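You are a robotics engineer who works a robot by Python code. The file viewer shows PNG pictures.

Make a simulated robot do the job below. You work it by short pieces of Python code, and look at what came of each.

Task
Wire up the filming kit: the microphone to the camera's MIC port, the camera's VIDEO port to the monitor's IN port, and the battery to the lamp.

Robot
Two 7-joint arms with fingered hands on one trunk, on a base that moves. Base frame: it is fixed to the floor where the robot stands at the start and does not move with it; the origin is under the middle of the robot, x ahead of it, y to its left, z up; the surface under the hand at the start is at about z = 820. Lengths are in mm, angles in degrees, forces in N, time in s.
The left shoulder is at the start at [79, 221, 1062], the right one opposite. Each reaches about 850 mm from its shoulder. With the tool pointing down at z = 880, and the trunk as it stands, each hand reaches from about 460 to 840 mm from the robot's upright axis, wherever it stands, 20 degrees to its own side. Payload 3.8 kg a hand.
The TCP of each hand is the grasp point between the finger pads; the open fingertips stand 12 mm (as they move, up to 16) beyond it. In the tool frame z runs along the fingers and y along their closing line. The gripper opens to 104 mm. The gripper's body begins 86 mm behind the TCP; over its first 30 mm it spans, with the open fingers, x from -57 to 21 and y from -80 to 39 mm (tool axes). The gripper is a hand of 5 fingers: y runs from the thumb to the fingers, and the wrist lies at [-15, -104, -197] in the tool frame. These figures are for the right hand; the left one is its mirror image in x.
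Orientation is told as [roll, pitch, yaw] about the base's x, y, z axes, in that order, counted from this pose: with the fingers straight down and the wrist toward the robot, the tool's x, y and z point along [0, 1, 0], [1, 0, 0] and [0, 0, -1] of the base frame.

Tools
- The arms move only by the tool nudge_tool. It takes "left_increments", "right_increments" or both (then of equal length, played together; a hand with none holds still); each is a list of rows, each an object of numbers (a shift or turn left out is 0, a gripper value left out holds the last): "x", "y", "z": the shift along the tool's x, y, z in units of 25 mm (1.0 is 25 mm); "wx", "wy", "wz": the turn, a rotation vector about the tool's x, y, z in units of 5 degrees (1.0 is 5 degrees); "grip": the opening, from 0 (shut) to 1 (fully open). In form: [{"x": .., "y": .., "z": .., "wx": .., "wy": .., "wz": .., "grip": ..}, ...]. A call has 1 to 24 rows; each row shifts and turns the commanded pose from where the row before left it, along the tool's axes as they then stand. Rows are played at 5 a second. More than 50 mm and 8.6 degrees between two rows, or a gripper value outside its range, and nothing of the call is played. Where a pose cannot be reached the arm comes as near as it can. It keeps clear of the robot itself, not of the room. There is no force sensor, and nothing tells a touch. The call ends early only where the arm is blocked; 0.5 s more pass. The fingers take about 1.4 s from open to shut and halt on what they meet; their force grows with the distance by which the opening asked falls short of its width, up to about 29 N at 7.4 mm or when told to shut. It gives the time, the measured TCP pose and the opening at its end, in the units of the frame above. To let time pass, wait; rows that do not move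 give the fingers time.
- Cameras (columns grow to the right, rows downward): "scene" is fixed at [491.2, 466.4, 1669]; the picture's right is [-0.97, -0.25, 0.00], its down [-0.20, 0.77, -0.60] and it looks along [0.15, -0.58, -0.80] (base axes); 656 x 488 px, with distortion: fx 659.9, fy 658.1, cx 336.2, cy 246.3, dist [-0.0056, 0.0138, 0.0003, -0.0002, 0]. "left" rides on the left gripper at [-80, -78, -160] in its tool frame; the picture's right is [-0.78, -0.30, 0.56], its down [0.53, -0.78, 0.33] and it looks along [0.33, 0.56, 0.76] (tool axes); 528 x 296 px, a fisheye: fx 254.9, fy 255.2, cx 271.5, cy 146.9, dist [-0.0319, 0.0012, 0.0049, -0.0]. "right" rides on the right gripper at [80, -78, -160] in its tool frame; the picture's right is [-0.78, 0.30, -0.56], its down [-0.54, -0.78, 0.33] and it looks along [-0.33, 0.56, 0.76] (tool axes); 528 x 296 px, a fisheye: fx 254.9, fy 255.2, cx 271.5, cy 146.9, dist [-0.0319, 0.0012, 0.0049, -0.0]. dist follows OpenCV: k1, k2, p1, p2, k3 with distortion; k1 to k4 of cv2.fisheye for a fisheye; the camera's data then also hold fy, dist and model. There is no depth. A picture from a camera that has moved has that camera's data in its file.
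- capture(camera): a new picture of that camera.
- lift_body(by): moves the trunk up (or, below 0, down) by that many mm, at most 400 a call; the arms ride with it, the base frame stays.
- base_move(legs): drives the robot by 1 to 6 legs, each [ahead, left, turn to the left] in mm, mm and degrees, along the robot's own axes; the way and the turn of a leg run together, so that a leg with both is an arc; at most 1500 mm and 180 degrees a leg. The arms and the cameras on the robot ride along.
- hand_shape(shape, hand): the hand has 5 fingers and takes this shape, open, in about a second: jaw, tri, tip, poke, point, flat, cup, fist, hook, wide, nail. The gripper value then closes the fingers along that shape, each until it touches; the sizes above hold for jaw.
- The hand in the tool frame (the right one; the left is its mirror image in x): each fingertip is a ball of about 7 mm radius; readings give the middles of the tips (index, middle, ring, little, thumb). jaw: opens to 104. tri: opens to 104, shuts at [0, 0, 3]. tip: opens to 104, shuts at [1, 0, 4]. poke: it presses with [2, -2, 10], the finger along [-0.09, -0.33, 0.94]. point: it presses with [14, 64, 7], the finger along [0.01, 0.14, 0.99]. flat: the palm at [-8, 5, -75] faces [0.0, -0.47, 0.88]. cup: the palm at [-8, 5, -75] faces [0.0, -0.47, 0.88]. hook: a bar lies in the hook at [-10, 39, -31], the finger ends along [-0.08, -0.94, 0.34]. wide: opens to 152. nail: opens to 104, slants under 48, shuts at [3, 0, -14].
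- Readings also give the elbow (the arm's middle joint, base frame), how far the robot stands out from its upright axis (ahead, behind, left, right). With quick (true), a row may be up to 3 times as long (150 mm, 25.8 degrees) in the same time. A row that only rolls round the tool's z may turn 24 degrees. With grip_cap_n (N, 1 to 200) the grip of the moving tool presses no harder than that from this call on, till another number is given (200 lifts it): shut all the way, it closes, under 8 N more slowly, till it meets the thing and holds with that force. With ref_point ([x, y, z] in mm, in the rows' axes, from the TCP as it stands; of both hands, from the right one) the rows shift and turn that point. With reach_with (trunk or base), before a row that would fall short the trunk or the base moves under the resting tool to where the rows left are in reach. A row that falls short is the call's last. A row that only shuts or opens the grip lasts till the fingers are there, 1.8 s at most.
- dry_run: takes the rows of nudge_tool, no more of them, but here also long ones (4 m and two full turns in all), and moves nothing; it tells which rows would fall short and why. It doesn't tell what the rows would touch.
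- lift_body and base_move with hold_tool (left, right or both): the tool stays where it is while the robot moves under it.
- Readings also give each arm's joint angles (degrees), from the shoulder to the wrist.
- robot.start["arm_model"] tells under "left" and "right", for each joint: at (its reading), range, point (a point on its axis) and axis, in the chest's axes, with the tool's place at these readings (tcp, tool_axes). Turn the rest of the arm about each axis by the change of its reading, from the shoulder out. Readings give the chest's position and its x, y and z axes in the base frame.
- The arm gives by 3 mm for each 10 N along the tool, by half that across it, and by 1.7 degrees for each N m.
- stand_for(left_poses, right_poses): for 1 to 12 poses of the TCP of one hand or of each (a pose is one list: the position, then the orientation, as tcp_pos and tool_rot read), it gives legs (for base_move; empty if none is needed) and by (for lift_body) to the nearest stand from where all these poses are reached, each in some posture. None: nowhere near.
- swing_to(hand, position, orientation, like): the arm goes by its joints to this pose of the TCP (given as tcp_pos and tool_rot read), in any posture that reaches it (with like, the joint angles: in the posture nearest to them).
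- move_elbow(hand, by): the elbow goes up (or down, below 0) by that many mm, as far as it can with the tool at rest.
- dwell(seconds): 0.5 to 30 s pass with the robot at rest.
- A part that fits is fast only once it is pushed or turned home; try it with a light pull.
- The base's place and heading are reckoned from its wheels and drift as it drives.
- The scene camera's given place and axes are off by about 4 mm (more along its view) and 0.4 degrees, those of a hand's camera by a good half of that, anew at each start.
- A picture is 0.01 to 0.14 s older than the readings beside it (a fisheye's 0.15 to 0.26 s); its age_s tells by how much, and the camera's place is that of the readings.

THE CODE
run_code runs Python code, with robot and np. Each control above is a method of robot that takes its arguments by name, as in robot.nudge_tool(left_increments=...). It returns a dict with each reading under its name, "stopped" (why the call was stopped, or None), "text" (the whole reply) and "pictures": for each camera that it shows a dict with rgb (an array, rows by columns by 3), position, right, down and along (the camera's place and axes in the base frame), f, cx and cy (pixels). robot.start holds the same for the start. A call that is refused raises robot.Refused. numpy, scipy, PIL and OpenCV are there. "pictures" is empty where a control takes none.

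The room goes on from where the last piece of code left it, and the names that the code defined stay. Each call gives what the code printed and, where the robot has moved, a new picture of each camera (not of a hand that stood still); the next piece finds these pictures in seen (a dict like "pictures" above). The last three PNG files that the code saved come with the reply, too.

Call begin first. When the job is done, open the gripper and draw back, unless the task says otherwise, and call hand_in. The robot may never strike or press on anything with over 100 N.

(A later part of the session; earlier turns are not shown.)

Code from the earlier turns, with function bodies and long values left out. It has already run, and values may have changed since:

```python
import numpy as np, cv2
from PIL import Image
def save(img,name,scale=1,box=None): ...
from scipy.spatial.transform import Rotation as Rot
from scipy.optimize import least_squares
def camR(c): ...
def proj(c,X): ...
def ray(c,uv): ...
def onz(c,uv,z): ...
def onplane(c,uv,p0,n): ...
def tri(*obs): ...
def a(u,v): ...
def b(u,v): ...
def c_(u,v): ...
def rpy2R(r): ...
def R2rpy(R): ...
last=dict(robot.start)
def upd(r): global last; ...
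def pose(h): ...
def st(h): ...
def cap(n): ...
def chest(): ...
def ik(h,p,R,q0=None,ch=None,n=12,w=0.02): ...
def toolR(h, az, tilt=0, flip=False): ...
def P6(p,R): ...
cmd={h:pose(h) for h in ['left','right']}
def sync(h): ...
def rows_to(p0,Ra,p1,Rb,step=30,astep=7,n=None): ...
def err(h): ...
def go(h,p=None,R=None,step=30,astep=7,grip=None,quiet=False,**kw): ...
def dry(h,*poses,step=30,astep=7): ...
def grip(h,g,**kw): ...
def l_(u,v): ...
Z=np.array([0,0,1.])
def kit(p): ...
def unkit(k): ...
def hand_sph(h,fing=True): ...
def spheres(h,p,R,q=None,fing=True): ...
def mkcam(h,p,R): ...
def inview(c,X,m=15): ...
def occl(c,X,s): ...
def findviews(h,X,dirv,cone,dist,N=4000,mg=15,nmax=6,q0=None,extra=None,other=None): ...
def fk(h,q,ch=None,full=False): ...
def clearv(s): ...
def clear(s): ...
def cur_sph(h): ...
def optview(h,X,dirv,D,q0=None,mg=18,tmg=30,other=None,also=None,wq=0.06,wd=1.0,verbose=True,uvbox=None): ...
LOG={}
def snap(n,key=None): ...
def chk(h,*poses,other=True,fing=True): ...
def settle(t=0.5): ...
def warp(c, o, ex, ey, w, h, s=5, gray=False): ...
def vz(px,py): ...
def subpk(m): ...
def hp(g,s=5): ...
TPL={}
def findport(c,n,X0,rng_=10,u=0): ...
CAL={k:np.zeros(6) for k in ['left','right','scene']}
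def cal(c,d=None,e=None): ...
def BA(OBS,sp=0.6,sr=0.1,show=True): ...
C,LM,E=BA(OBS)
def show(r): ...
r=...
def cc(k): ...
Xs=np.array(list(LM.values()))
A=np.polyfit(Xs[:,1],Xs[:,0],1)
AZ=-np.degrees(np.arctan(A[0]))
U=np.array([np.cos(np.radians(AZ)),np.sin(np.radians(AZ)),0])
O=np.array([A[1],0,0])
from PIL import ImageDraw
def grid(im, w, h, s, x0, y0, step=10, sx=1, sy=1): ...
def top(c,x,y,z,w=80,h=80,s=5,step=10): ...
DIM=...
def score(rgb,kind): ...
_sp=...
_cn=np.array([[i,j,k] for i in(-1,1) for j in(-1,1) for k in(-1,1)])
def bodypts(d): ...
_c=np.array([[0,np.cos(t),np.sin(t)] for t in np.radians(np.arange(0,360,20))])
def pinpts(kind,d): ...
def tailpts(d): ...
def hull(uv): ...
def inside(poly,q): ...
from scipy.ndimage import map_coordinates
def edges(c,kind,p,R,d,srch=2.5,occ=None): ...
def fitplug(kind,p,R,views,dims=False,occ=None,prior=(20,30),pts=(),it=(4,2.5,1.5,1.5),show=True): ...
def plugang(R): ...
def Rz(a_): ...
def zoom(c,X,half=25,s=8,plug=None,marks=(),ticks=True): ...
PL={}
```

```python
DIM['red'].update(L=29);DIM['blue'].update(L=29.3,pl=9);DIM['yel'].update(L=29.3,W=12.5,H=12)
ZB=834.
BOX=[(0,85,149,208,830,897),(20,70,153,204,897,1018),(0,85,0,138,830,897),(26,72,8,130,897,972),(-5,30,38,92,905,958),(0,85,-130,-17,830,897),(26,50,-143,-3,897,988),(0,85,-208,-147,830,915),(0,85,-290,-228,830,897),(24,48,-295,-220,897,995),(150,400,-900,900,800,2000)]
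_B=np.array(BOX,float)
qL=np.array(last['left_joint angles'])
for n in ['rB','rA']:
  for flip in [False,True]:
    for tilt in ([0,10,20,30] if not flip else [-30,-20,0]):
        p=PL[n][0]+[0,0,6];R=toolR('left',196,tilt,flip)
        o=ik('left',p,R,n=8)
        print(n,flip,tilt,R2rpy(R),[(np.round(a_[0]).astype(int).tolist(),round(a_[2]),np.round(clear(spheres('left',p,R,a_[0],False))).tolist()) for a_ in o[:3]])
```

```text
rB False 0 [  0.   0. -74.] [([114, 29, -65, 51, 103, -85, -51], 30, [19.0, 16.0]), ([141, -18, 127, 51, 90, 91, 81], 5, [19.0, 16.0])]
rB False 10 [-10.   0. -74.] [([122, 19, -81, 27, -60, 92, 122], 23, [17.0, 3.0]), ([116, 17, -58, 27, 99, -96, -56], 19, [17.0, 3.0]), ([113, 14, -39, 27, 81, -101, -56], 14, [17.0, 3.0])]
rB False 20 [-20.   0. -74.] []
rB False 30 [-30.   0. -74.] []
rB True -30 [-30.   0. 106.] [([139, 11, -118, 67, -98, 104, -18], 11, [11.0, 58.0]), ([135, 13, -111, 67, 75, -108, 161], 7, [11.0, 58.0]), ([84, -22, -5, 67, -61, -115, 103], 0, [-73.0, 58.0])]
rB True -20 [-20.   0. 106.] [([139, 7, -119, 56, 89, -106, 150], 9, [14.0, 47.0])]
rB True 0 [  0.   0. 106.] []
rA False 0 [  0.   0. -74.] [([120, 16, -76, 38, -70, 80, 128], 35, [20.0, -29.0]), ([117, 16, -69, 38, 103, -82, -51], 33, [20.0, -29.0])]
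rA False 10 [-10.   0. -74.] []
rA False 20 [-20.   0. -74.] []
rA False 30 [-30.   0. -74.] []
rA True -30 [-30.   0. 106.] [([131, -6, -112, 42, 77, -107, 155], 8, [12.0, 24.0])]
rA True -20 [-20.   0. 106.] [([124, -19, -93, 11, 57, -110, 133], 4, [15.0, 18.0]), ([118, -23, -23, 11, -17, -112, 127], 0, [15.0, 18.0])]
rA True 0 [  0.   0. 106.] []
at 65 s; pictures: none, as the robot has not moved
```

```python
def tippose(h,X,az,tilt,flip=False,tz=3.4):
    R=toolR(h,az,tilt,flip); return np.array(X,float)-R[:,2]*tz,R
def hd(az): return np.array([np.cos(np.radians(az)),np.sin(np.radians(az)),0])
XA=np.array([*PL['rA'][0][:2],ZB+8])-2*hd(196)
for tilt in (-25,-35):
    g=tippose('left',XA,196,tilt); up=(g[0]+np.array([-15,0,45]),g[1])
    g2=tippose('left',(700,40,ZB+8),275,tilt); g3=tippose('left',(700,40,ZB+8),275,30)
    print(tilt); W=[((670,100,920),cmd['left'][1]),((690,90,900),g[1]),up,g,(g[0]+[-10,0,25],g[1]),(g2[0]+25*Z,g2[1]),g2,g3,(g3[0]+30*Z,g3[1]),(unkit([-60,114,864]),toolR('left',AZ,30)),(unkit([-17,114,864]),toolR('left',AZ,30))]
    chk('left',*W,fing=False)
```

```text
-25
  seg table/dev/other [ 58.  58. 146.] ikerr 0.0 jmargin 28 q [122.  42. -83. 116.  28. -85.  70.]
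  seg table/dev/other [ 70.  48. 160.] ikerr 0.0 jmargin 28 q [121.  39. -75.  86.  91. -66. -34.]
  seg table/dev/other [ 60.  15. 270.] ikerr 0.0 jmargin 49 q [120.  34. -75.  77.  91. -65. -38.]
  seg table/dev/other [ 15.   1. 278.] ikerr 0.0 jmargin 52 q [116.  33. -76.  76.  89. -61. -40.]
  seg table/dev/other [ 28.   6. 276.] ikerr 0.0 jmargin 51 q [118.  34. -75.  77.  89. -64. -39.]
  seg table/dev/other [ 40.  12. 106.] ikerr 0.0 jmargin 17 q [128.   6. -90.  65.  58. -98.  50.]
  seg table/dev/other [ 15.  15. 108.] ikerr 0.0 jmargin 18 q [128.   7. -93.  67.  59. -96.  53.]
  seg table/dev/other [ 11.  12. 132.] ikerr 0.0 jmargin 24 q [112.  39. -75.  93.  68. -61.  72.]
  seg table/dev/other [ 26.  24. 210.] ikerr 0.0 jmargin 51 q [114.  38. -73.  91.  71. -64.  70.]
  seg table/dev/other [ 30.  29. 171.] ikerr 0.0 jmargin 8 q [ 124.   22.  -88.   81.   52. -107.  141.]
  seg table/dev/other [ 30.  11. 178.] ikerr 0.0 jmargin 11 q [ 125.   15.  -91.   67.   52. -100.  136.]
-35
  seg table/dev/other [ 58.  58. 146.] ikerr 0.0 jmargin 28 q [122.  42. -83. 116.  28. -85.  70.]
  seg table/dev/other [ 68.  58. 160.] ikerr 0.0 jmargin 27 q [123.  43. -79.  96.  83. -59. -30.]
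  seg table/dev/other [ 57.  26. 270.] ikerr 0.0 jmargin 48 q [121.  38. -79.  88.  83. -57. -34.]
  seg table/dev/other [ 12.  11. 279.] ikerr 0.0 jmargin 51 q [117.  38. -80.  86.  80. -53. -35.]
  seg table/dev/other [ 25.  16. 277.] ikerr 0.0 jmargin 52 q [118.  38. -79.  87.  81. -56. -34.]
  seg table/dev/other [37. 19. 88.] ikerr 0.0 jmargin 13 q [ 128.    0.  -92.   59.   53. -102.   44.]
  seg table/dev/other [12. 11. 92.] ikerr 0.0 jmargin 14 q [ 127.    1.  -96.   60.   55. -100.   47.]
  seg table/dev/other [ 11.  12. 108.] ikerr 0.0 jmargin 18 q [111.  39. -74.  93.  68. -62.  71.]
  seg table/dev/other [ 26.  24. 210.] ikerr 0.0 jmargin 50 q [114.  38. -73.  91.  70. -65.  70.]
  seg table/dev/other [ 30.  29. 171.] ikerr 0.0 jmargin 8 q [ 124.   22.  -88.   81.   51. -107.  141.]
  seg table/dev/other [ 30.  11. 178.] ikerr 0.0 jmargin 11 q [ 125.   15.  -91.   67.   52. -101.  136.]
at 65 s; pictures: none, as the robot has not moved
```

```python
g=tippose('left',XA,196,-35)
W=[((670,100,920),cmd['left'][1]),((690,90,900),g[1]),(g[0]+np.array([-12,0,33]),g[1])]
for w in W: 
    if not go('left',*w,step=20): break
grip('left',0.22); settle()
def tips(h,p=None,R=None):
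    if p is None: p,R=pose(h)
    return p+np.array(last[h+'_fingertips'])@R.T
def circ(c,X,r):
    d=np.array(X)-c['position'];d/=np.linalg.norm(d);e1=np.cross(d,Z);e1/=np.linalg.norm(e1);e2=np.cross(d,e1)
    return np.array([X+r*(np.cos(t)*e1+np.sin(t)*e2) for t in np.linspace(0,2*np.pi,25)])
cl=cal(snap('left','l7'));cs=cal(snap('scene','s1'))
T=tips('left');print(T)
sp=cur_sph('left')
save(np.hstack([zoom(cl,pose('left')[0]-15*Z,60,6,('red',*PL['rA']),[circ(cl,T[i],7) for i in (0,4)]),zoom(cs,pose('left')[0]+60*Z,90,4,None,[circ(cs,s[:3],s[3]) for s in sp])]),'a.png')
```

```text
left at [670.4  98.2 921.8] [ 12.6 -35.3  -4.2] err [ 0.4 -1.8  1.8] [ 0.1  0.1 -0.2] gap 22.5 q [122.  41. -84. 116.  28. -85.  70.]
left at [689.5  89.5 900.9] [ 35.   0. -74.] err [-0.5 -0.5  0.9] [0. 0. 0.] gap 22.5 q [130.  44. -86.  96.  87. -56. -29.]
left at [724.1  81.3 879.2] [ 34.9   0.1 -73.9] err [-0.3 -0.1  1.4] [0.1 0.1 0.1] gap 22.5 q [126.  39. -87.  87.  86. -53. -33.]
left gap 20.9 [[-0.1, 19.4, 4.2], [9.5, -4.2, -48.0], [24.7, -6.4, -55.0], [36.2, -7.7, -62.6], [0.4, -19.1, 3.4]]
[[731.3  64.6 876.3]
 [703.6  81.2 924.6]
 [711.2  85.6 939. ]
 [715.7  88.3 951.9]
 [720.6 101.6 877.2]]
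at 72 s; pictures: scene, left, a.png
```

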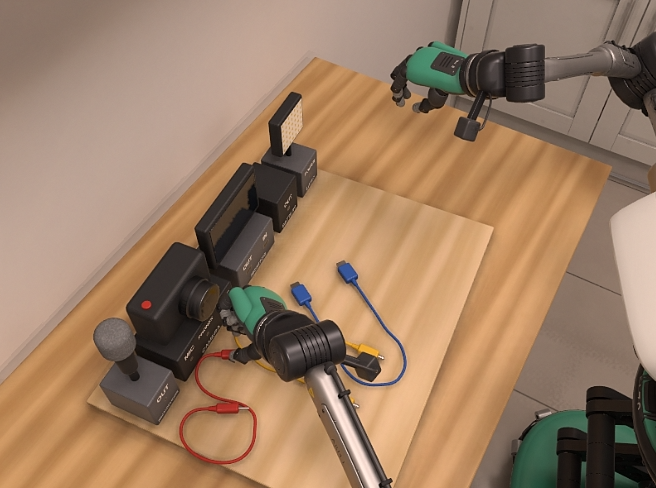

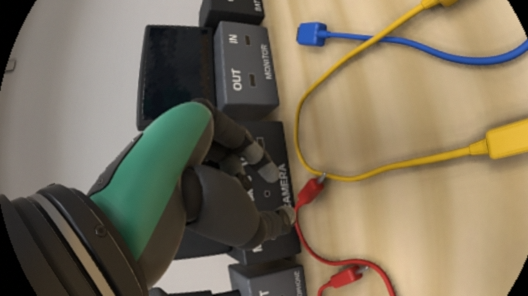

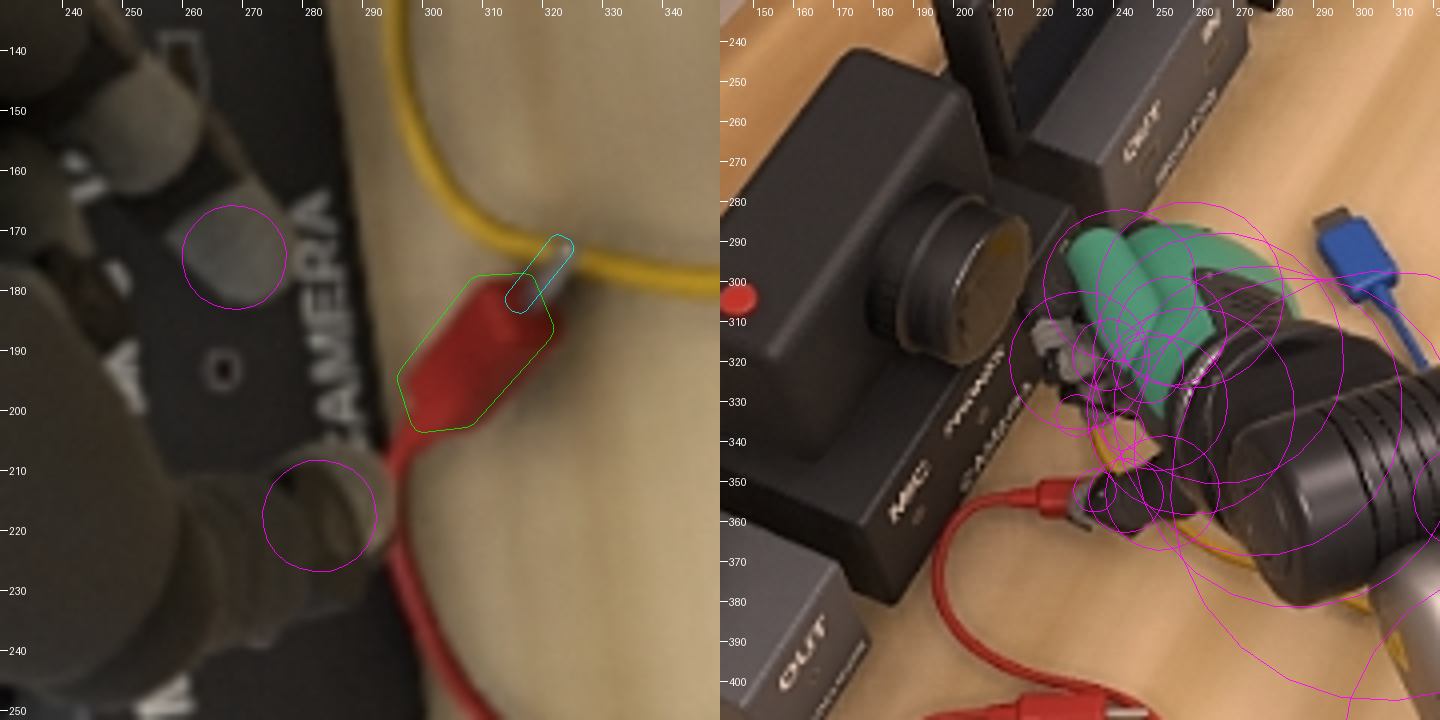

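```python
go('left',g[0]+12*Z,g[1],step=8); go('left',g[0]+0.5*Z,g[1],step=4); settle()
cl=cal(snap('left','l8'));cs=cal(snap('scene','s2'));cr=cal(snap('right'))
T=tips('left');print(T[[0,4]],err('left'))
save(np.hstack([zoom(cl,pose('left')[0],40,8,('red',*PL['rA']),[circ(cl,T[i],7) for i in (0,4)]),zoom(cs,pose('left')[0]+30*Z,64,5)]),'a.png')
```

```text
left at [736.3  82.9 856.4] [ 34.9   0.1 -73.9] err [-0.1  1.5 -0.4] [0.1 0.1 0.1] gap 20.9 q [124.  38. -87.  86.  85. -51. -34.]
left at [736.6  81.2 846.4] [ 34.9   0.  -73.9] err [ 0.2 -0.2  1.1] [-0.   0.1  0.1] gap 20.9 q [123.  38. -87.  86.  84. -50. -34.]
[[744.2  63.2 843. ]
 [733.5 100.2 843.9]] (array([ 0.2, -0.2,  1.2]), array([-0. ,  0.1,  0.1]))
at 74 s; pictures: scene, left, a.png
```

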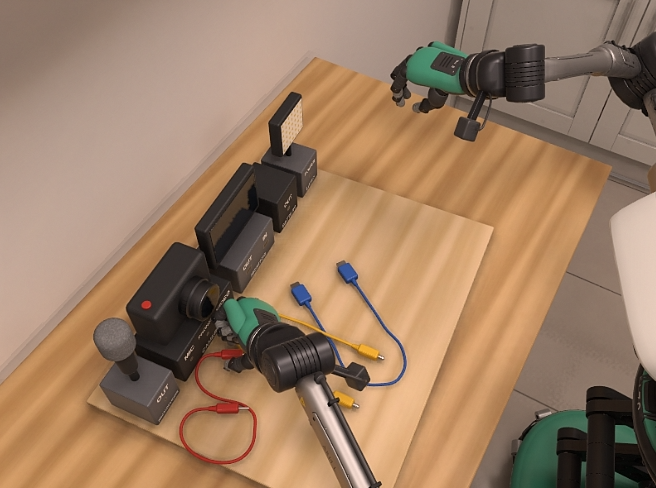

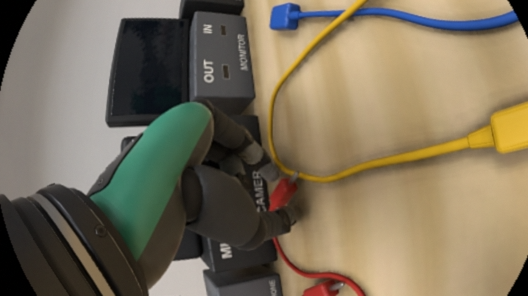

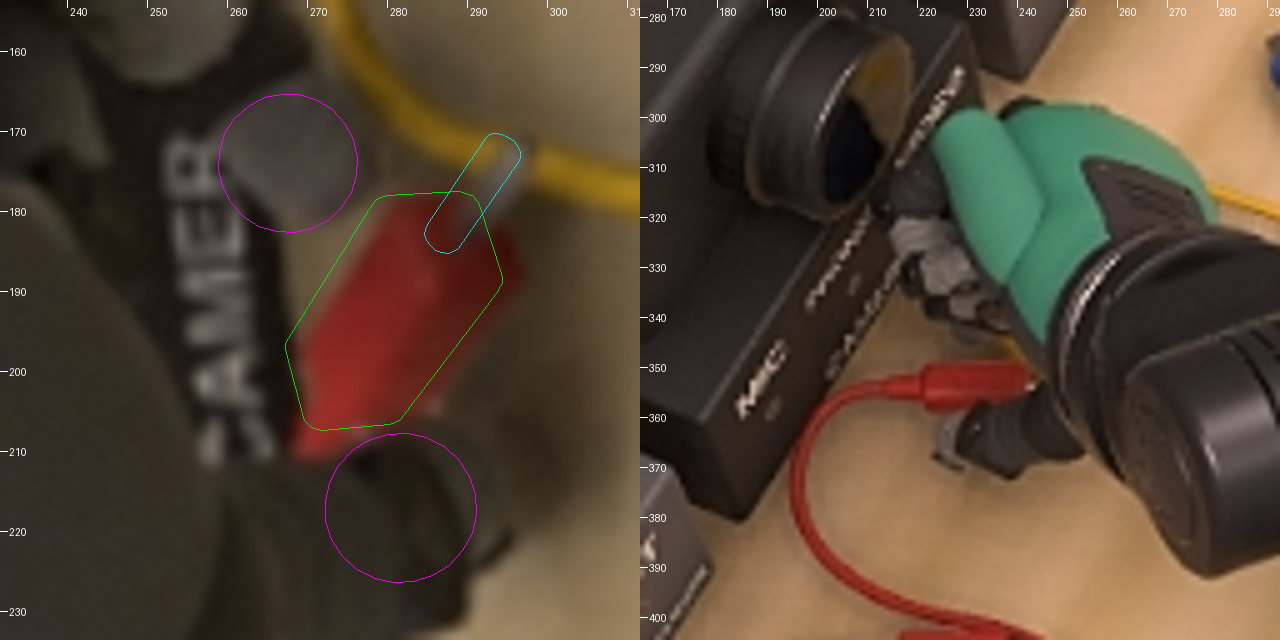

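```python
def refine(c,names=None,thr=0.75,show=False):
    c=cal(c) if 'cald' not in c else c; c['cald']=1; ob=[]
    for n in (names or TPL):
        if not inview(c,LM[n],0) or np.linalg.norm(c['position']-LM[n])>450: continue
        uv,sc,X=findport(c,n,LM[n],5)
        if sc>thr: ob.append((n,uv,sc))
    if not ob: c['e']=np.zeros(6); return c
    z6=np.zeros(6)
    s=least_squares(lambda e:np.r_[((proj(cal(c,z6,e),[LM[o[0]] for o in ob])-np.array([o[1] for o in ob]))/.2).ravel(),e/[.9,.9,.9,.15,.15,.15]],z6)
    o=cal(c,z6,s.x); o['e']=s.x; o['ob']=ob
    if show: print('  ports',[(n,uv.round(2).tolist(),round(float(sc),2)) for n,uv,sc in ob],'e',s.x.round(2).tolist(),'cam',o['position'].round(2).tolist())
    return o
refine(snap('left'),show=True)
for i in range(4):
    go('left',cmd['left'][0]-1*Z); settle(); c=refine(snap('left'),show=True); print(last['left_fingertips'][0],last['left_fingertips'][4])
save(zoom(c,pose('left')[0],40,8,('red',*PL['rA'])),'a.png')
```

```text
ports [('OUT', [226.22, 71.18], 0.83), ('IN', [223.55, 29.83], 0.82)] e [0.81, 0.15, 1.84, -0.1, -0.01, 0.05] cam [564.64, 113.02, 929.61]
left at [734.6  81.6 845.1] [ 34.9   0.  -73.9] err [-1.8  0.2  0.8] [-0.   0.1  0.1] gap 23.0 q [123.  38. -89.  86.  84. -49. -34.]
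  ports [('OUT', [224.93, 72.11], 0.84), ('IN', [222.31, 30.61], 0.82)] e [0.14, -0.76, 0.93, -0.04, -0.01, 0.03] cam [563.48, 113.48, 929.24]
[-0.4, 18.2, 3.3] [1.5, -20.0, 2.4]
left at [734.6  81.9 845.4] [ 35.    0.  -73.9] err [-1.8  0.5  2.1] [ 0.  -0.   0.1] gap 22.8 q [123.  38. -88.  86.  84. -49. -34.]
  ports [('OUT', [225.45, 71.9], 0.82), ('IN', [222.76, 30.51], 0.82)] e [1.12, 0.51, 0.7, -0.02, -0.0, 0.1] cam [563.35, 113.62, 928.95]
[-0.6, 18.9, 4.7] [-0.9, -19.3, 3.3]
left at [734.4  81.7 845.1] [ 35.1   0.  -74. ] err [-2.   0.3  2.8] [ 0.  -0.1  0. ] gap 21.9 q [123.  38. -89.  86.  84. -49. -34.]
  ports [('OUT', [225.18, 72.21], 0.84), ('IN', [222.53, 30.75], 0.82)] e [1.05, 0.45, 0.69, -0.03, -0.0, 0.1] cam [563.09, 113.28, 928.45]
[0.5, 17.9, 4.5] [-0.2, -20.1, 3.8]
left at [734.5  81.5 845. ] [ 35.2  -0.2 -73.9] err [-1.9  0.1  3.7] [-0.1 -0.2  0.1] gap 23.0 q [123.  38. -89.  86.  84. -49. -34.]
  ports [('OUT', [224.97, 72.18], 0.84), ('IN', [222.33, 30.7], 0.82)] e [0.34, -0.71, 1.35, -0.04, -0.02, 0.04] cam [562.77, 113.61, 928.25]
[-1.0, 16.0, 3.0] [0.0, -14.9, 2.6]
at 80 s; pictures: scene, a.png
```

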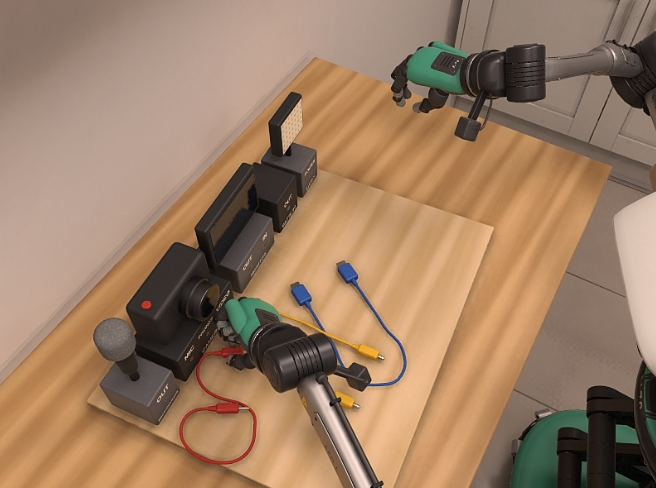

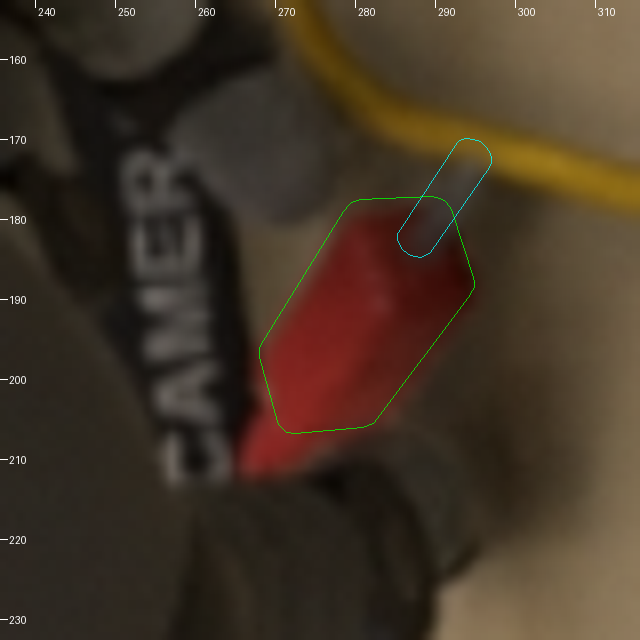

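```python
go('left',cmd['left'][0]+np.array([1.5,0.5,2.8]))
grip('left',0.0,grip_cap_n=12); settle(); c1=refine(snap('left'),show=True); print(err('left'))
go('left',cmd['left'][0]+np.array([-3,0,10]),step=5); settle(); c=refine(snap('left'),show=True);cs=cal(snap('scene'))
print(last['left_fingertips'])
save(np.hstack([zoom(c1,pose('left')[0],32,8),zoom(c,pose('left')[0],32,8),zoom(cs,pose('left')[0],32,8)]),'a.png')
```

```text
left at [736.2  82.2 846. ] [ 35.   -0.1 -73.9] err [-1.7  0.3  1.9] [-0.1 -0.   0.1] gap 17.1 q [123.  38. -88.  86.  84. -49. -34.]
left gap 11.6 [[-2.6, 12.4, 4.5], [8.6, -2.9, -56.6], [25.3, -6.4, -63.1], [37.4, -6.9, -69.3], [-0.2, -9.7, 1.5]]
  ports [('OUT', [226.8, 70.3], 0.81), ('IN', [224.13, 29.02], 0.82)] e [-0.24, -0.77, 1.46, -0.07, -0.02, -0.03] cam [565.84, 113.61, 928.94]
(array([ 0.2, -0.1,  2.4]), array([-0.2, -0.2,  0.2]))
left at [734.3  81.8 854. ] [ 34.9   0.  -73.9] err [-0.6 -0.1 -0.1] [-0.   0.1  0.1] gap 12.3 q [123.  38. -88.  86.  85. -50. -34.]
  ports [('OUT', [233.65, 72.49], 0.84), ('IN', [230.22, 31.65], 0.81)] e [1.49, 0.9, 1.45, -0.06, -0.01, 0.1] cam [562.2, 113.96, 938.35]
[[-1.9, 6.7, 2.3], [7.0, -3.5, -57.8], [25.2, -4.0, -65.4], [37.6, -5.2, -69.9], [-1.5, -6.1, 0.9]]
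at 83 s; pictures: scene, left, a.png
```

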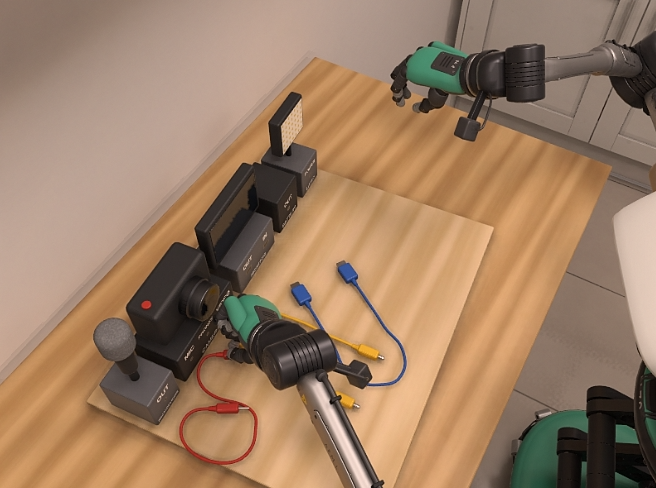

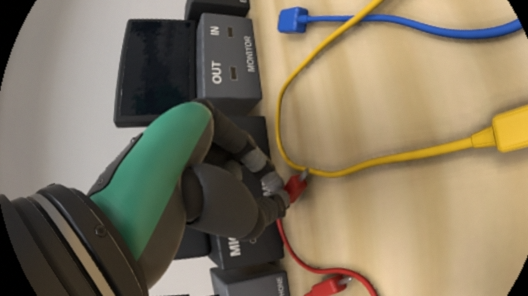

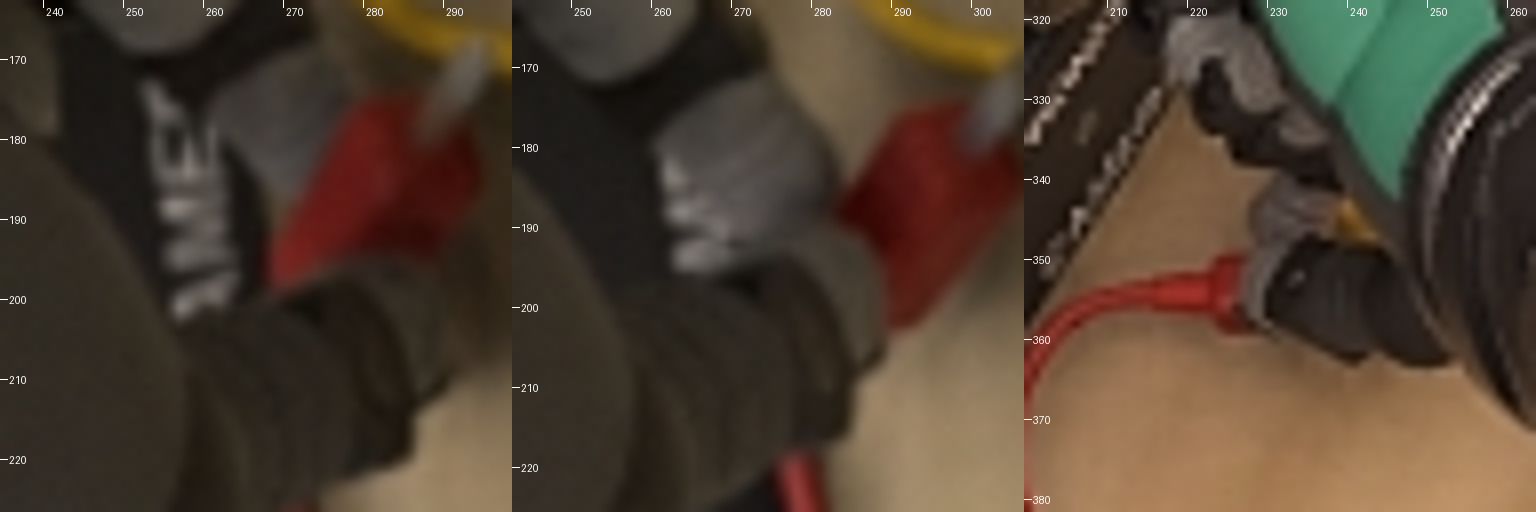

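```python
go('left',cmd['left'][0]+np.array([-15,0,30]),step=15)
grip('left',0.2)
pI=np.array([620,40,930.]); RI=toolR('left',275,10)
W=[((660,70,920),cmd['left'][1]),(pI,RI)]
res=chk('left',*W)
for w in W: go('left',*w)
oth=cur_sph('left')[[i for i in range(25) if i not in (14,15,16)]]
def optview2(h,X,dirv,D,oth,q0=None,**kw): return optview(h,X,dirv,D,q0=q0,other=oth,**kw)
for q0 in [last['right_joint angles'],[132,20,-104,90,-143,104,-99]]:
    v=optview('right',pI-3*Z,-RI[:,0]-0.1*Z,90,q0=q0,other=oth,mg=20)
```

```text
left at [720.   81.9 883.3] [ 34.9   0.  -73.9] err [ 0.1 -0.  -0.8] [-0.   0.1  0.1] gap 0.0 q [126.  39. -86.  88.  86. -54. -33.]
left gap 21.5 [[0.2, 17.3, 3.7], [9.1, -3.1, -46.3], [25.1, -7.2, -57.1], [35.3, -7.9, -62.6], [-0.1, -18.7, 3.6]]
  seg table/dev/other [ 53.  56. 230.] ikerr 0.0 jmargin 41 q [129.  44. -83. 101.  84. -60. -23.]
  seg table/dev/other [ 73.  87. 118.] ikerr 0.0 jmargin 28 q [131.  34. -79.  99.  75. -87.  73.]
left at [660.2  71.2 918.5] [ 35.   -0.1 -73.9] err [ 0.2  1.2 -1.5] [-0.1 -0.   0.1] gap 21.9 q [131.  44. -85. 101.  85. -58. -23.]
left at [620.7  41.6 929.7] [-10.1  -0.1   5.1] err [ 0.7  1.6 -0.3] [-0.1 -0.1  0.1] gap 21.9 q [136.  34. -85.  99.  78. -83.  74.]
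cost 980 p [701.2 -96.7 879.7] rpy [  1.3 -28.1  15.1] D 141 dir [ -61. -112.   58.] uv [75.5 34.6] cl [30. 18.] q [ 136.   49. -105.  108. -133.   45. -111.]
cost 12603 p [ 688.7 -131.6  867.7] rpy [-27.7 -25.8 -16.5] D 1 dir [-1. -0.  1.] uv [63.9 34.1] cl [19. 21.] q [ 132.   21. -104.   92. -138.  104. -103.]
at 90 s; pictures: scene, left
```

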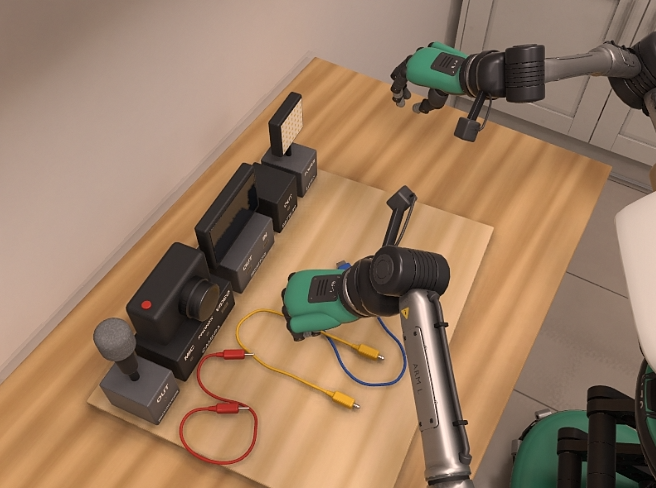

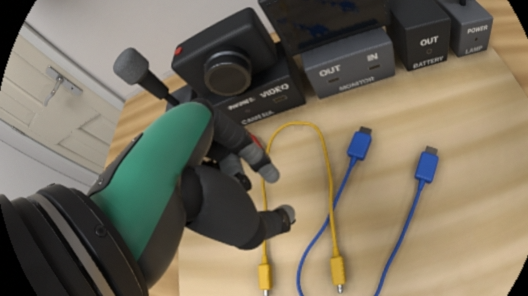

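```python
best=[]
for pI,rpy in [((620,40,1010),(0,-30,-20)),((620,20,1010),(10,-50,-10)),((650,60,1000),(0,-10,-45))]:
    pI=np.array(pI,float);RI=rpy2R(rpy); qI,e,m=ik('left',pI,RI,q0=last['left_joint angles'])[0]
    oth=spheres('left',pI,RI,qI,fing=False); print(pI,rpy,e,m,clear(oth))
    for q0 in [last['right_joint angles'],[136,49,-105,108,-133,45,-111]]:
        v=optview('right',pI+3*RI[:,2],-RI[:,0]+.1*RI[:,2],90,q0=q0,other=oth,mg=25,tmg=40,wq=0.04); best.append((v[3],pI,RI,v))
best.sort(key=lambda b:b[0])
```

```text
[ 620.   40. 1010.] (0, -30, -20) 0.005821422160088873 29.553448272171366 (np.float64(113.35424259939873), np.float64(140.26050728237834))
cost 57 p [687.3  69.8 901.8] rpy [ 61.3 -20.9   9.5] D 99 dir [-26. -96.   4.] uv [146.1  88.5] cl [40. 25.] q [ 128.   36. -108.   91. -124.   -2.  -80.]
cost 25 p [686.6  84.5 908.8] rpy [ 68.1 -20.    8.6] D 96 dir [-20. -94.   0.] uv [145.4 104.6] cl [39. 25.] q [ 121.   35. -101.   89. -132.   -4.  -72.]
[ 620.   20. 1010.] (10, -50, -10) 0.011942045948712024 21.26164404085776 (np.float64(128.42053090734646), np.float64(153.73437174002402))
cost 135 p [689.1  82.9 926.6] rpy [85.2  0.7  3.5] D 95 dir [ 15. -93.  12.] uv [136.6 228.4] cl [39. 25.] q [ 125.   34. -106.   90. -111.   -6.  -63.]
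cost 126 p [689.5  82.7 926.7] rpy [85.3  0.8  3.2] D 95 dir [ 14. -93.  12.] uv [136.8 229.1] cl [39. 25.] q [ 123.   35. -103.   90. -115.   -5.  -60.]
[ 650.   60. 1000.] (0, -10, -45) 0.015006813370319848 41.43611483920168 (np.float64(100.82343472557943), np.float64(100.92416506249288))
cost 159 p [705.5 -48.5 888.9] rpy [ 26.5 -25.7 -17.1] D 109 dir [-74. -78.  19.] uv [75.7 34.2] cl [40. 25.] q [ 144.   37. -114.  108. -140.   57.  -65.]
cost 102 p [712.3  35.1 889.6] rpy [ 30.9 -30.4  11.6] D 113 dir [-77. -83.   7.] uv [207.5  34.9] cl [40. 24.] q [ 130.   37. -103.   97. -138.   24.  -89.]
at 90 s; pictures: none, as the robot has not moved
```

```python
pI=np.array([650,60,995.]);RI=rpy2R((0,-10,-45))
res=chk('left',(pI,RI)); go('left',pI,RI)
oth=spheres('left',*pose('left'),last['left_joint angles'],fing=False)
v=optview('right',pI-3*RI[:,2],-RI[:,0]+.05*RI[:,2],100,q0=[130,37,-103,97,-138,24,-89],other=oth,mg=22,tmg=35,wq=0.04,uvbox=(90,250,70,230))
W=[((640,-200,920),rpy2R([10,-25,-5])),(v[0]+[-10,-70,0],v[1]),v[:2]]
chk('right',*W); print(dry('right',*W))
```

```text
seg table/dev/other [ 96.  94. 131.] ikerr 0.0 jmargin 35 q [128.  37. -71.  85.  95. -72.   6.]
left at [651.6  60.6 996.3] [  0.1 -10.1 -44.8] err [1.6 0.6 1.3] [-0.  -0.1  0.2] gap 21.9 q [130.  38. -72.  85.  96. -71.   6.]
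cost 55 p [715.2  39.1 895.8] rpy [ 43.9 -27.2   2.8] D 114 dir [-65. -93.  14.] uv [163.   68.4] cl [47. 22.] q [ 125.   38.  -99.   97. -144.   22.  -76.]
  seg table/dev/other [ 71.  69. 181.] ikerr 0.0 jmargin 21 q [ 128.   68.  -86.  122. -127.   63. -111.]
  seg table/dev/other [ 34.  20. 104.] ikerr 0.0 jmargin 24 q [ 111.   50.  -82.  102. -127.   24. -103.]
  seg table/dev/other [22. 21. 59.] ikerr 0.0 jmargin 27 q [ 108.   38.  -79.   97. -137.   30.  -96.]
every row is in reach
right fingertips at the last pose, as now bent (base frame): [[725.0, 49.0, 905.0], [732.0, 37.0, 895.0], [702.0, -16.0, 914.0], [703.0, -29.0, 911.0], [705.0, 42.0, 889.0]]
at 92 s; pictures: scene, left
```

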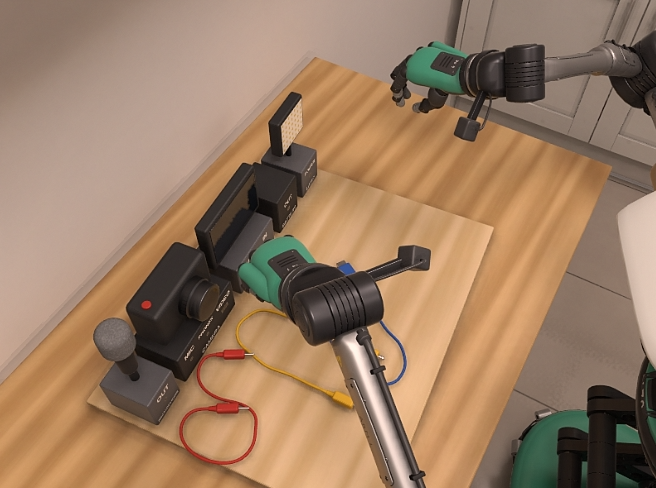

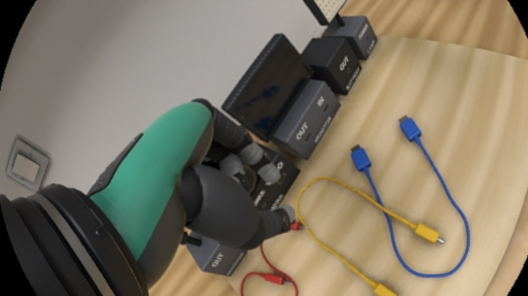

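```python
d=np.array([-15,0,40.])
go('left',pI+d,RI)
for w in W:
    if not go('right',np.array(w[0])+d,w[1],step=25): break
print(last['right_elbow'])
ims=[];ims2=[]
def tview(c,h,w=90,hh=60,s=6,zc=-10):
    p,R=pose(h); sx=1 if (c['position']-p)@R[:,0]<0 else -1
    return grid(warp(c,p+zc*R[:,2],sx*R[:,1],-R[:,2],w,hh,s),w,hh,s,0,zc,10,sx=sx,sy=-1)
for sh in ['tip','tri','nail']:
    upd(robot.hand_shape(shape=sh,hand='left'))
    for gv,l in ((0.24,ims),(0.11,ims2)):
        grip('left',gv); settle(); c=cal(snap('right','f_%s_%d'%(sh,gv*100))); l.append(tview(c,'left'))
save(np.vstack([np.hstack(ims),np.hstack(ims2)]),'a.png')
```

```text
left at [ 637.2   59.9 1035.1] [  0.1 -10.1 -44.8] err [ 2.2 -0.1  0.1] [-0.  -0.1  0.2] gap 21.9 q [136.  36. -73.  82.  99. -74.   7.]
right at [ 623.2 -199.5  961.1] [ 10.3 -25.1  -5. ] err [-1.8  0.5  1.1] [ 0.3 -0.1  0.1] gap 12.2 q [ 140.   68.  -90.  122. -120.   66. -112.]
right at [689.3 -28.7 935.1] [ 43.9 -27.3   2.7] err [-0.9  2.2 -0.7] [ 0.  -0.1 -0.1] gap 12.2 q [ 121.   51.  -87.  105. -123.   26. -100.]
right at [704.3  39.  935.8] [ 43.9 -27.3   2.7] err [ 4.1 -0.1 -0. ] [ 0.  -0.1 -0.1] gap 12.2 q [ 121.   40.  -86.   99. -132.   30.  -91.]
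[369.6, -385.7, 964.3]
left gap 25.5 [[-0.5, 19.6, 3.9], [9.1, -3.1, -46.3], [25.4, -6.6, -55.0], [35.4, -8.3, -60.7], [-0.1, -19.5, 2.8]]
left gap 11.9 [[-1.1, 8.7, 3.7], [9.4, -3.8, -48.5], [25.2, -7.4, -56.8], [35.9, -8.1, -63.4], [-0.1, -9.0, 1.7]]
left gap 24.9 [[-8.1, 18.3, 3.9], [9.0, 18.0, 3.1], [25.1, -7.1, -56.4], [35.9, -8.3, -62.8], [0.0, -16.8, 1.9]]
left gap 13.6 [[-8.4, 11.4, 2.6], [9.2, 11.7, 3.6], [24.8, -6.5, -57.1], [35.3, -8.4, -63.1], [-1.2, -10.3, 1.9]]
left gap 24.8 [[-2.9, 18.2, -14.0], [8.3, -3.9, -47.0], [25.0, -7.1, -54.4], [36.5, -8.1, -62.6], [-1.6, -20.4, -16.1]]
left gap 11.6 [[-3.7, 13.9, -13.6], [9.1, -4.0, -48.1], [25.0, -7.1, -54.4], [36.6, -8.8, -62.5], [-3.5, -14.5, -14.7]]
at 115 s; pictures: scene, right, left, a.png
```

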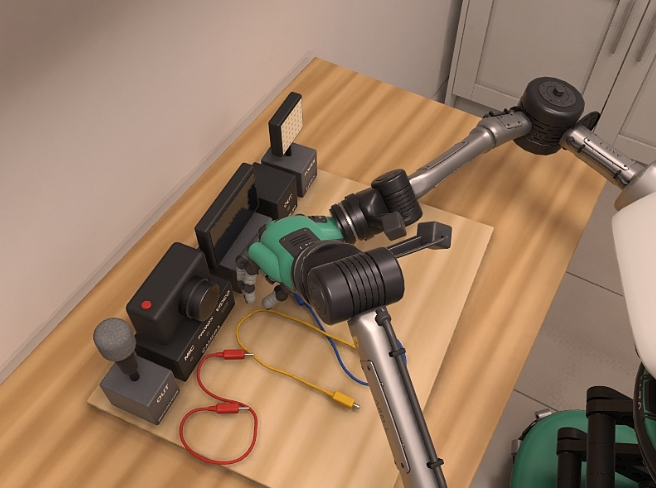

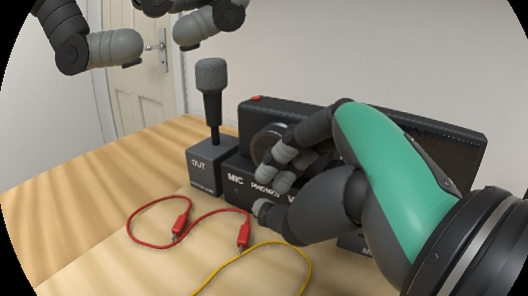

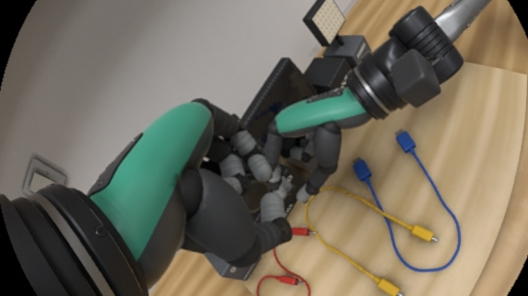

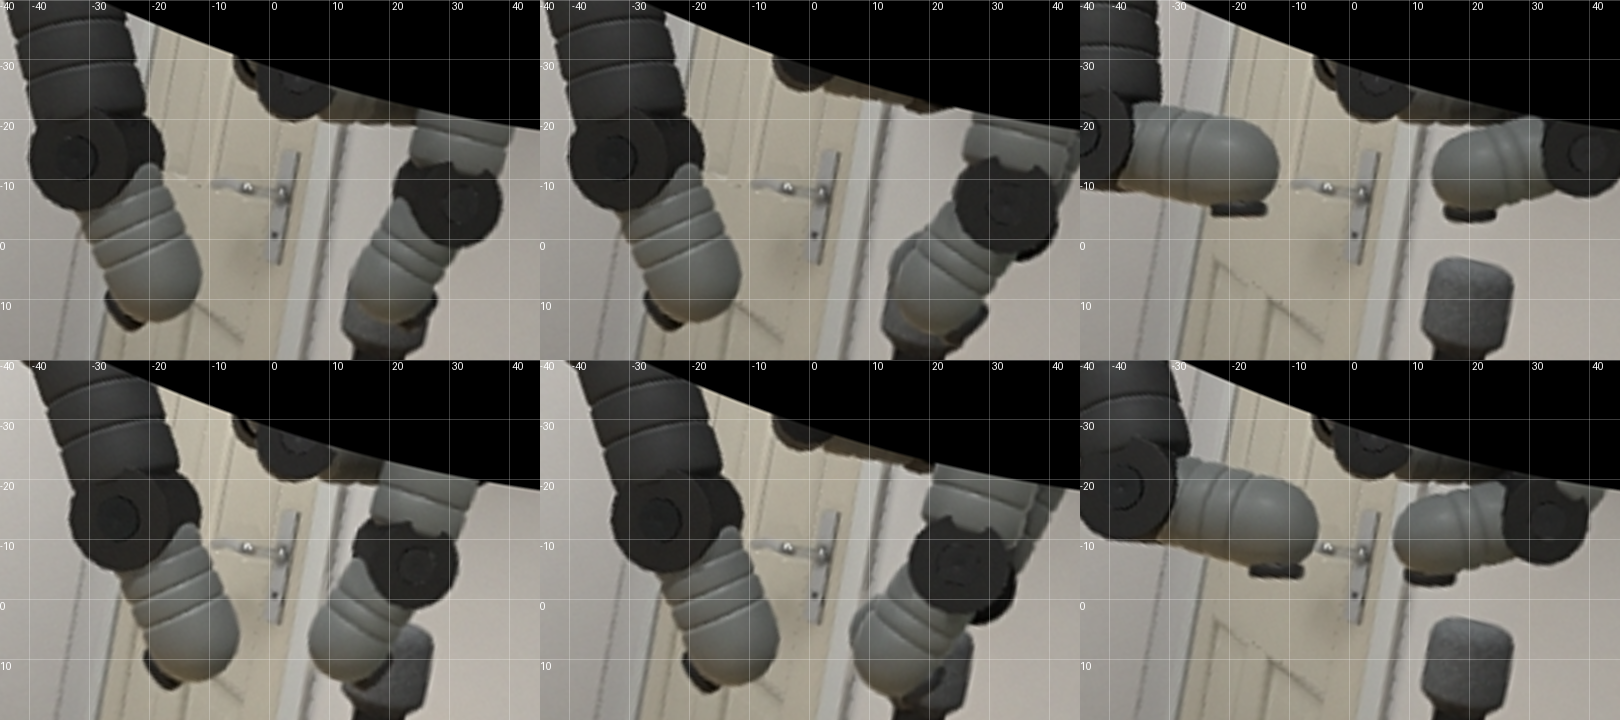

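```python
d=np.array([-15,0,40.])
W=[(np.array([690,-30,936.]),cmd['right'][1]),((625,-200,960),rpy2R([10,-25,-5])),((590,-320,980),rpy2R([-15,-20,-15]))]
for w in W:
    if not go('right',*w,step=30): break
cs=cal(snap('scene','s3')); cl=cal(snap('left'))
pA,RA,_=fitplug('red',PL['rA'][0],PL['rA'][1],[cs,cl,cc('f_nail_11')],prior=(20,10))
for tilt in (-35,-40,-45):
    g=tippose('left',np.array([*pA[:2],ZB+9.5]),196,tilt,tz=-14.5)
    q=ik('left',*g,q0=[123,38,-88,86,84,-49,-34])[0][0]; s=spheres('left',*g,q,False); dt,db=clearv(s); print(tilt,g[0],np.round(dt[:16]),np.round(db[:16]))
```

```text
right at [690.6 -30.  936.9] [ 43.9 -27.4   2.7] err [0.6 0.  0.9] [ 0.  -0.2 -0.1] gap 12.2 q [ 123.   51.  -89.  105. -123.   25. -100.]
right at [ 625.8 -198.7  959. ] [ 10.1 -25.1  -5.3] err [ 0.8  1.3 -1. ] [ 0.1 -0.1 -0.3] gap 12.2 q [ 138.   68.  -89.  122. -121.   66. -112.]
right at [ 591.4 -318.7  979.3] [-14.8 -20.1 -14.8] err [ 1.4  1.3 -0.7] [ 0.2 -0.1  0.3] gap 12.2 q [ 150.   68.  -94.  119. -122.   94. -125.]
red c [734.1  81.6 840.6] az/el/roll [-163.    -1.1   -3.4] n [40, 33, 43] rms 0.33 
-35 [742.1  83.9 831.6] [  8.  16.  35.  55.  37.  37.  16.  54.  71.  86. 112.  -1.   8.   2.  61.  96.] [ 31.  27.  21.  10.   8.  40.  53.  41.  63.  82. 117.  24.  13.  42. 187. 157.]
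-40 [743.1  84.1 832.4] [  7.  15.  32.  54.  37.  34.  15.  50.  66.  79. 103.  -2.   8.   2.  47.  86.] [ 33.  29.  25.  16.  12.  45.  55.  48.  71.  90. 126.  24.  14.  42. 193. 164.]
-45 [744.   84.4 833.2] [ 6. 13. 29. 53. 37. 31. 13. 46. 60. 72. 93. -2.  8.  1. 32. 75.] [ 34.  31.  30.  21.  15.  50.  56.  54.  79.  99. 134.  24.  15.  42. 197. 171.]
at 120 s; pictures: scene, right
```

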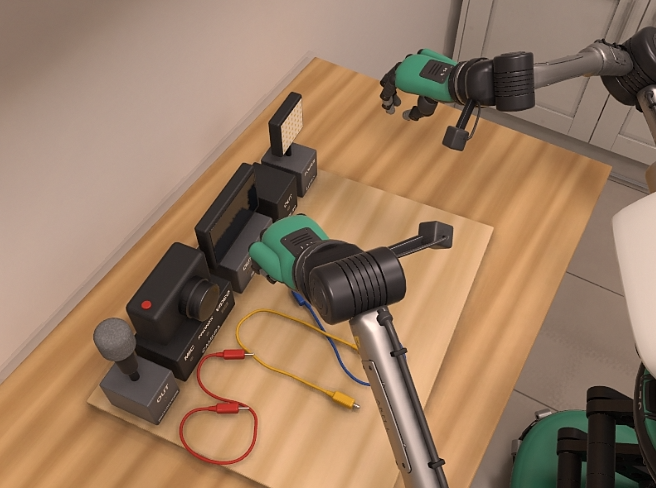

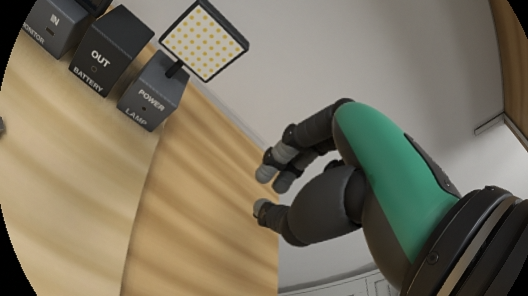

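```python
for n in ['yA','yB']:
    g=tippose('right',np.array([*PL[n][0][:2],ZB+9.5]),170,0,tz=-14.5)
    o=ik('right',*g,n=10); print(n,R2rpy(g[1]),[(np.round(a_[0]).astype(int).tolist(),round(a_[2])) for a_ in o[:4]])
for p,az in [((560,-60,1030),130),((590,-200,950),60),((620,-190,830),0),((620,-260,830),0),((560,-330,1060),90)]:
    o=ik('right',np.array(p,float),toolR('right',az,0),q0=[130,40,-80,90,70,-90,60]); print(p,az,np.round(o[0][0]),round(o[0][1],1),round(o[0][2]))
```

```text
yA [ 0.  0. 80.] [([115, 32, -75, 97, 102, -69, -16], 46), ([100, 26, -56, 97, 88, -82, -14], 33), ([-46, 147, 81, 97, 119, -55, -21], 0)]
yB [ 0.  0. 80.] [([110, 16, -69, 84, 92, -73, -13], 39), ([88, -1, -38, 84, 62, -97, -19], 18), ([138, 17, -104, 84, -54, 51, 158], 14), ([126, 18, -89, 84, -71, 60, 164], 8)]
(560, -60, 1030) 130 [134.  35. -64.  92.  95. -91.  22.] 0.0 24
(590, -200, 950) 60 [ 138.   48.  -82.  105.   74. -107.   79.] 0.0 8
(620, -190, 830) 0 [ 139.   27. -108.   83.   88. -115.  137.] 0.0 0
(620, -260, 830) 0 [ 138.   37. -107.   87.   81. -115.  131.] 0.0 0
(560, -330, 1060) 90 [ 142.   62.  -68.   91.   86. -104.   27.] 0.0 11
at 120 s; pictures: none, as the robot has not moved
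```

```python
W=[((620,280,960),rpy2R([10,-10,-20]))]
res=chk('left',*W); go('left',*W[0])
W=[((580,-330,1080),rpy2R([0,-15,0]))]
res=chk('right',*W); go('right',*W[0])
qa=np.array(last['right_joint angles']); qb=ik('right',np.array([580,-330,1080.]),rpy2R([0,-15,20]),q0=[142,62,-68,91,86,-104,27])[0][0]; print(qb)
for t in np.linspace(0,1,9):
    q=qa+(qb-qa)*t; p,R=fk('right',q); print(p,np.round(clear(spheres('right',p,R,q))))
```

```text
seg table/dev/other [ 77. 130. 221.] ikerr 0.0 jmargin 34 q [129.  68. -72. 106.  80. -76.  17.]
left at [617.5 279.3 961.2] [  9.8  -9.7 -20. ] err [-2.5 -0.7  1.2] [-0.1  0.3 -0. ] gap 11.8 q [132.  69. -77. 107.  81. -75.  17.]
  seg table/dev/other [157. 126. 340.] ikerr 0.0 jmargin 21 q [ 146.   69.  -74.  100.  -97.   88. -150.]
right at [ 581.  -330.8 1080.2] [  0.1 -15.1   0.4] err [ 1.  -0.8  0.2] [ 0.1 -0.1  0.4] gap 12.2 q [ 150.   69.  -78.   99.  -96.   87. -150.]
[136.   68.7 -62.   91.8  94.7 -85.9   7.5]
[ 578.9 -330.7 1081.5] [186. 165.]
[ 571.4 -212.8 1144.3] [185. 211.]
[ 536.8 -161.7 1258.1] [183. 279.]
[ 520.4 -201.5 1371.8] [181. 295.]
[ 548.5 -300.  1425.1] [179. 281.]
[ 607.5 -392.1 1389.1] [177. 218.]
[ 654.7 -425.1 1284.4] [175. 170.]
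[ 649.5 -392.3 1164.5] [173. 178.]
[ 580. -330. 1080.] [170. 163.]
at 123 s; pictures: scene, right, left
```

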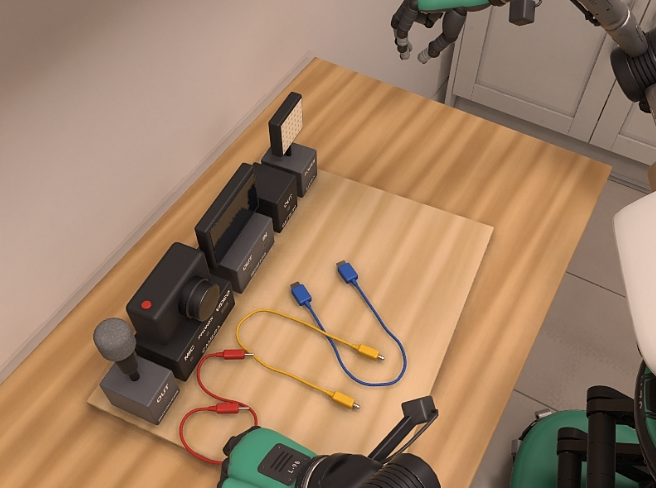

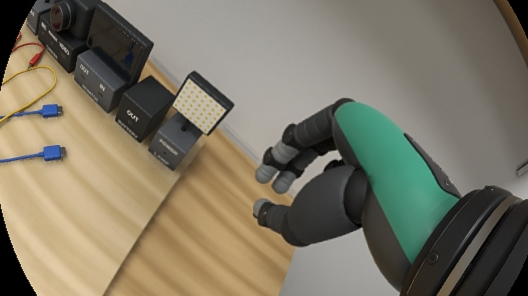

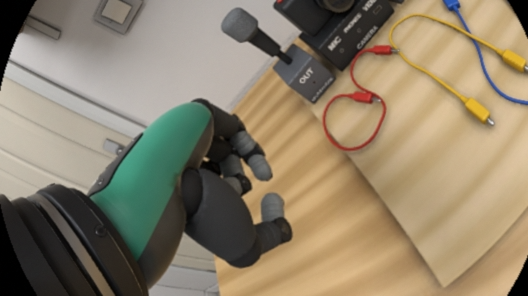

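```python
def swing(h,p,R,like):
    try:
        r=upd(robot.swing_to(hand=h,position=[float(x) for x in p],orientation=[float(x) for x in R2rpy(R)],like=[float(x) for x in like]))
        cmd[h]=(np.array(p,float),R); st(h); print(err(h)); return True
    except robot.Refused as e: print('refused',e); return False
ok=swing('right',[580,-330,1080.],rpy2R([0,-15,20]),qb)
```

```text
right t 129.1 [ 578.6 -329.5 1080.6] [ -0.1 -15.   20. ] gap 12.2 q [136.   68.6 -60.8  91.9  94.5 -86.6   7.6] elb [ 246.9 -481.2  994.7]
(array([-1.4,  0.5,  0.6]), array([-0.1, -0. , -0. ]))
at 129 s; pictures: scene, right
```

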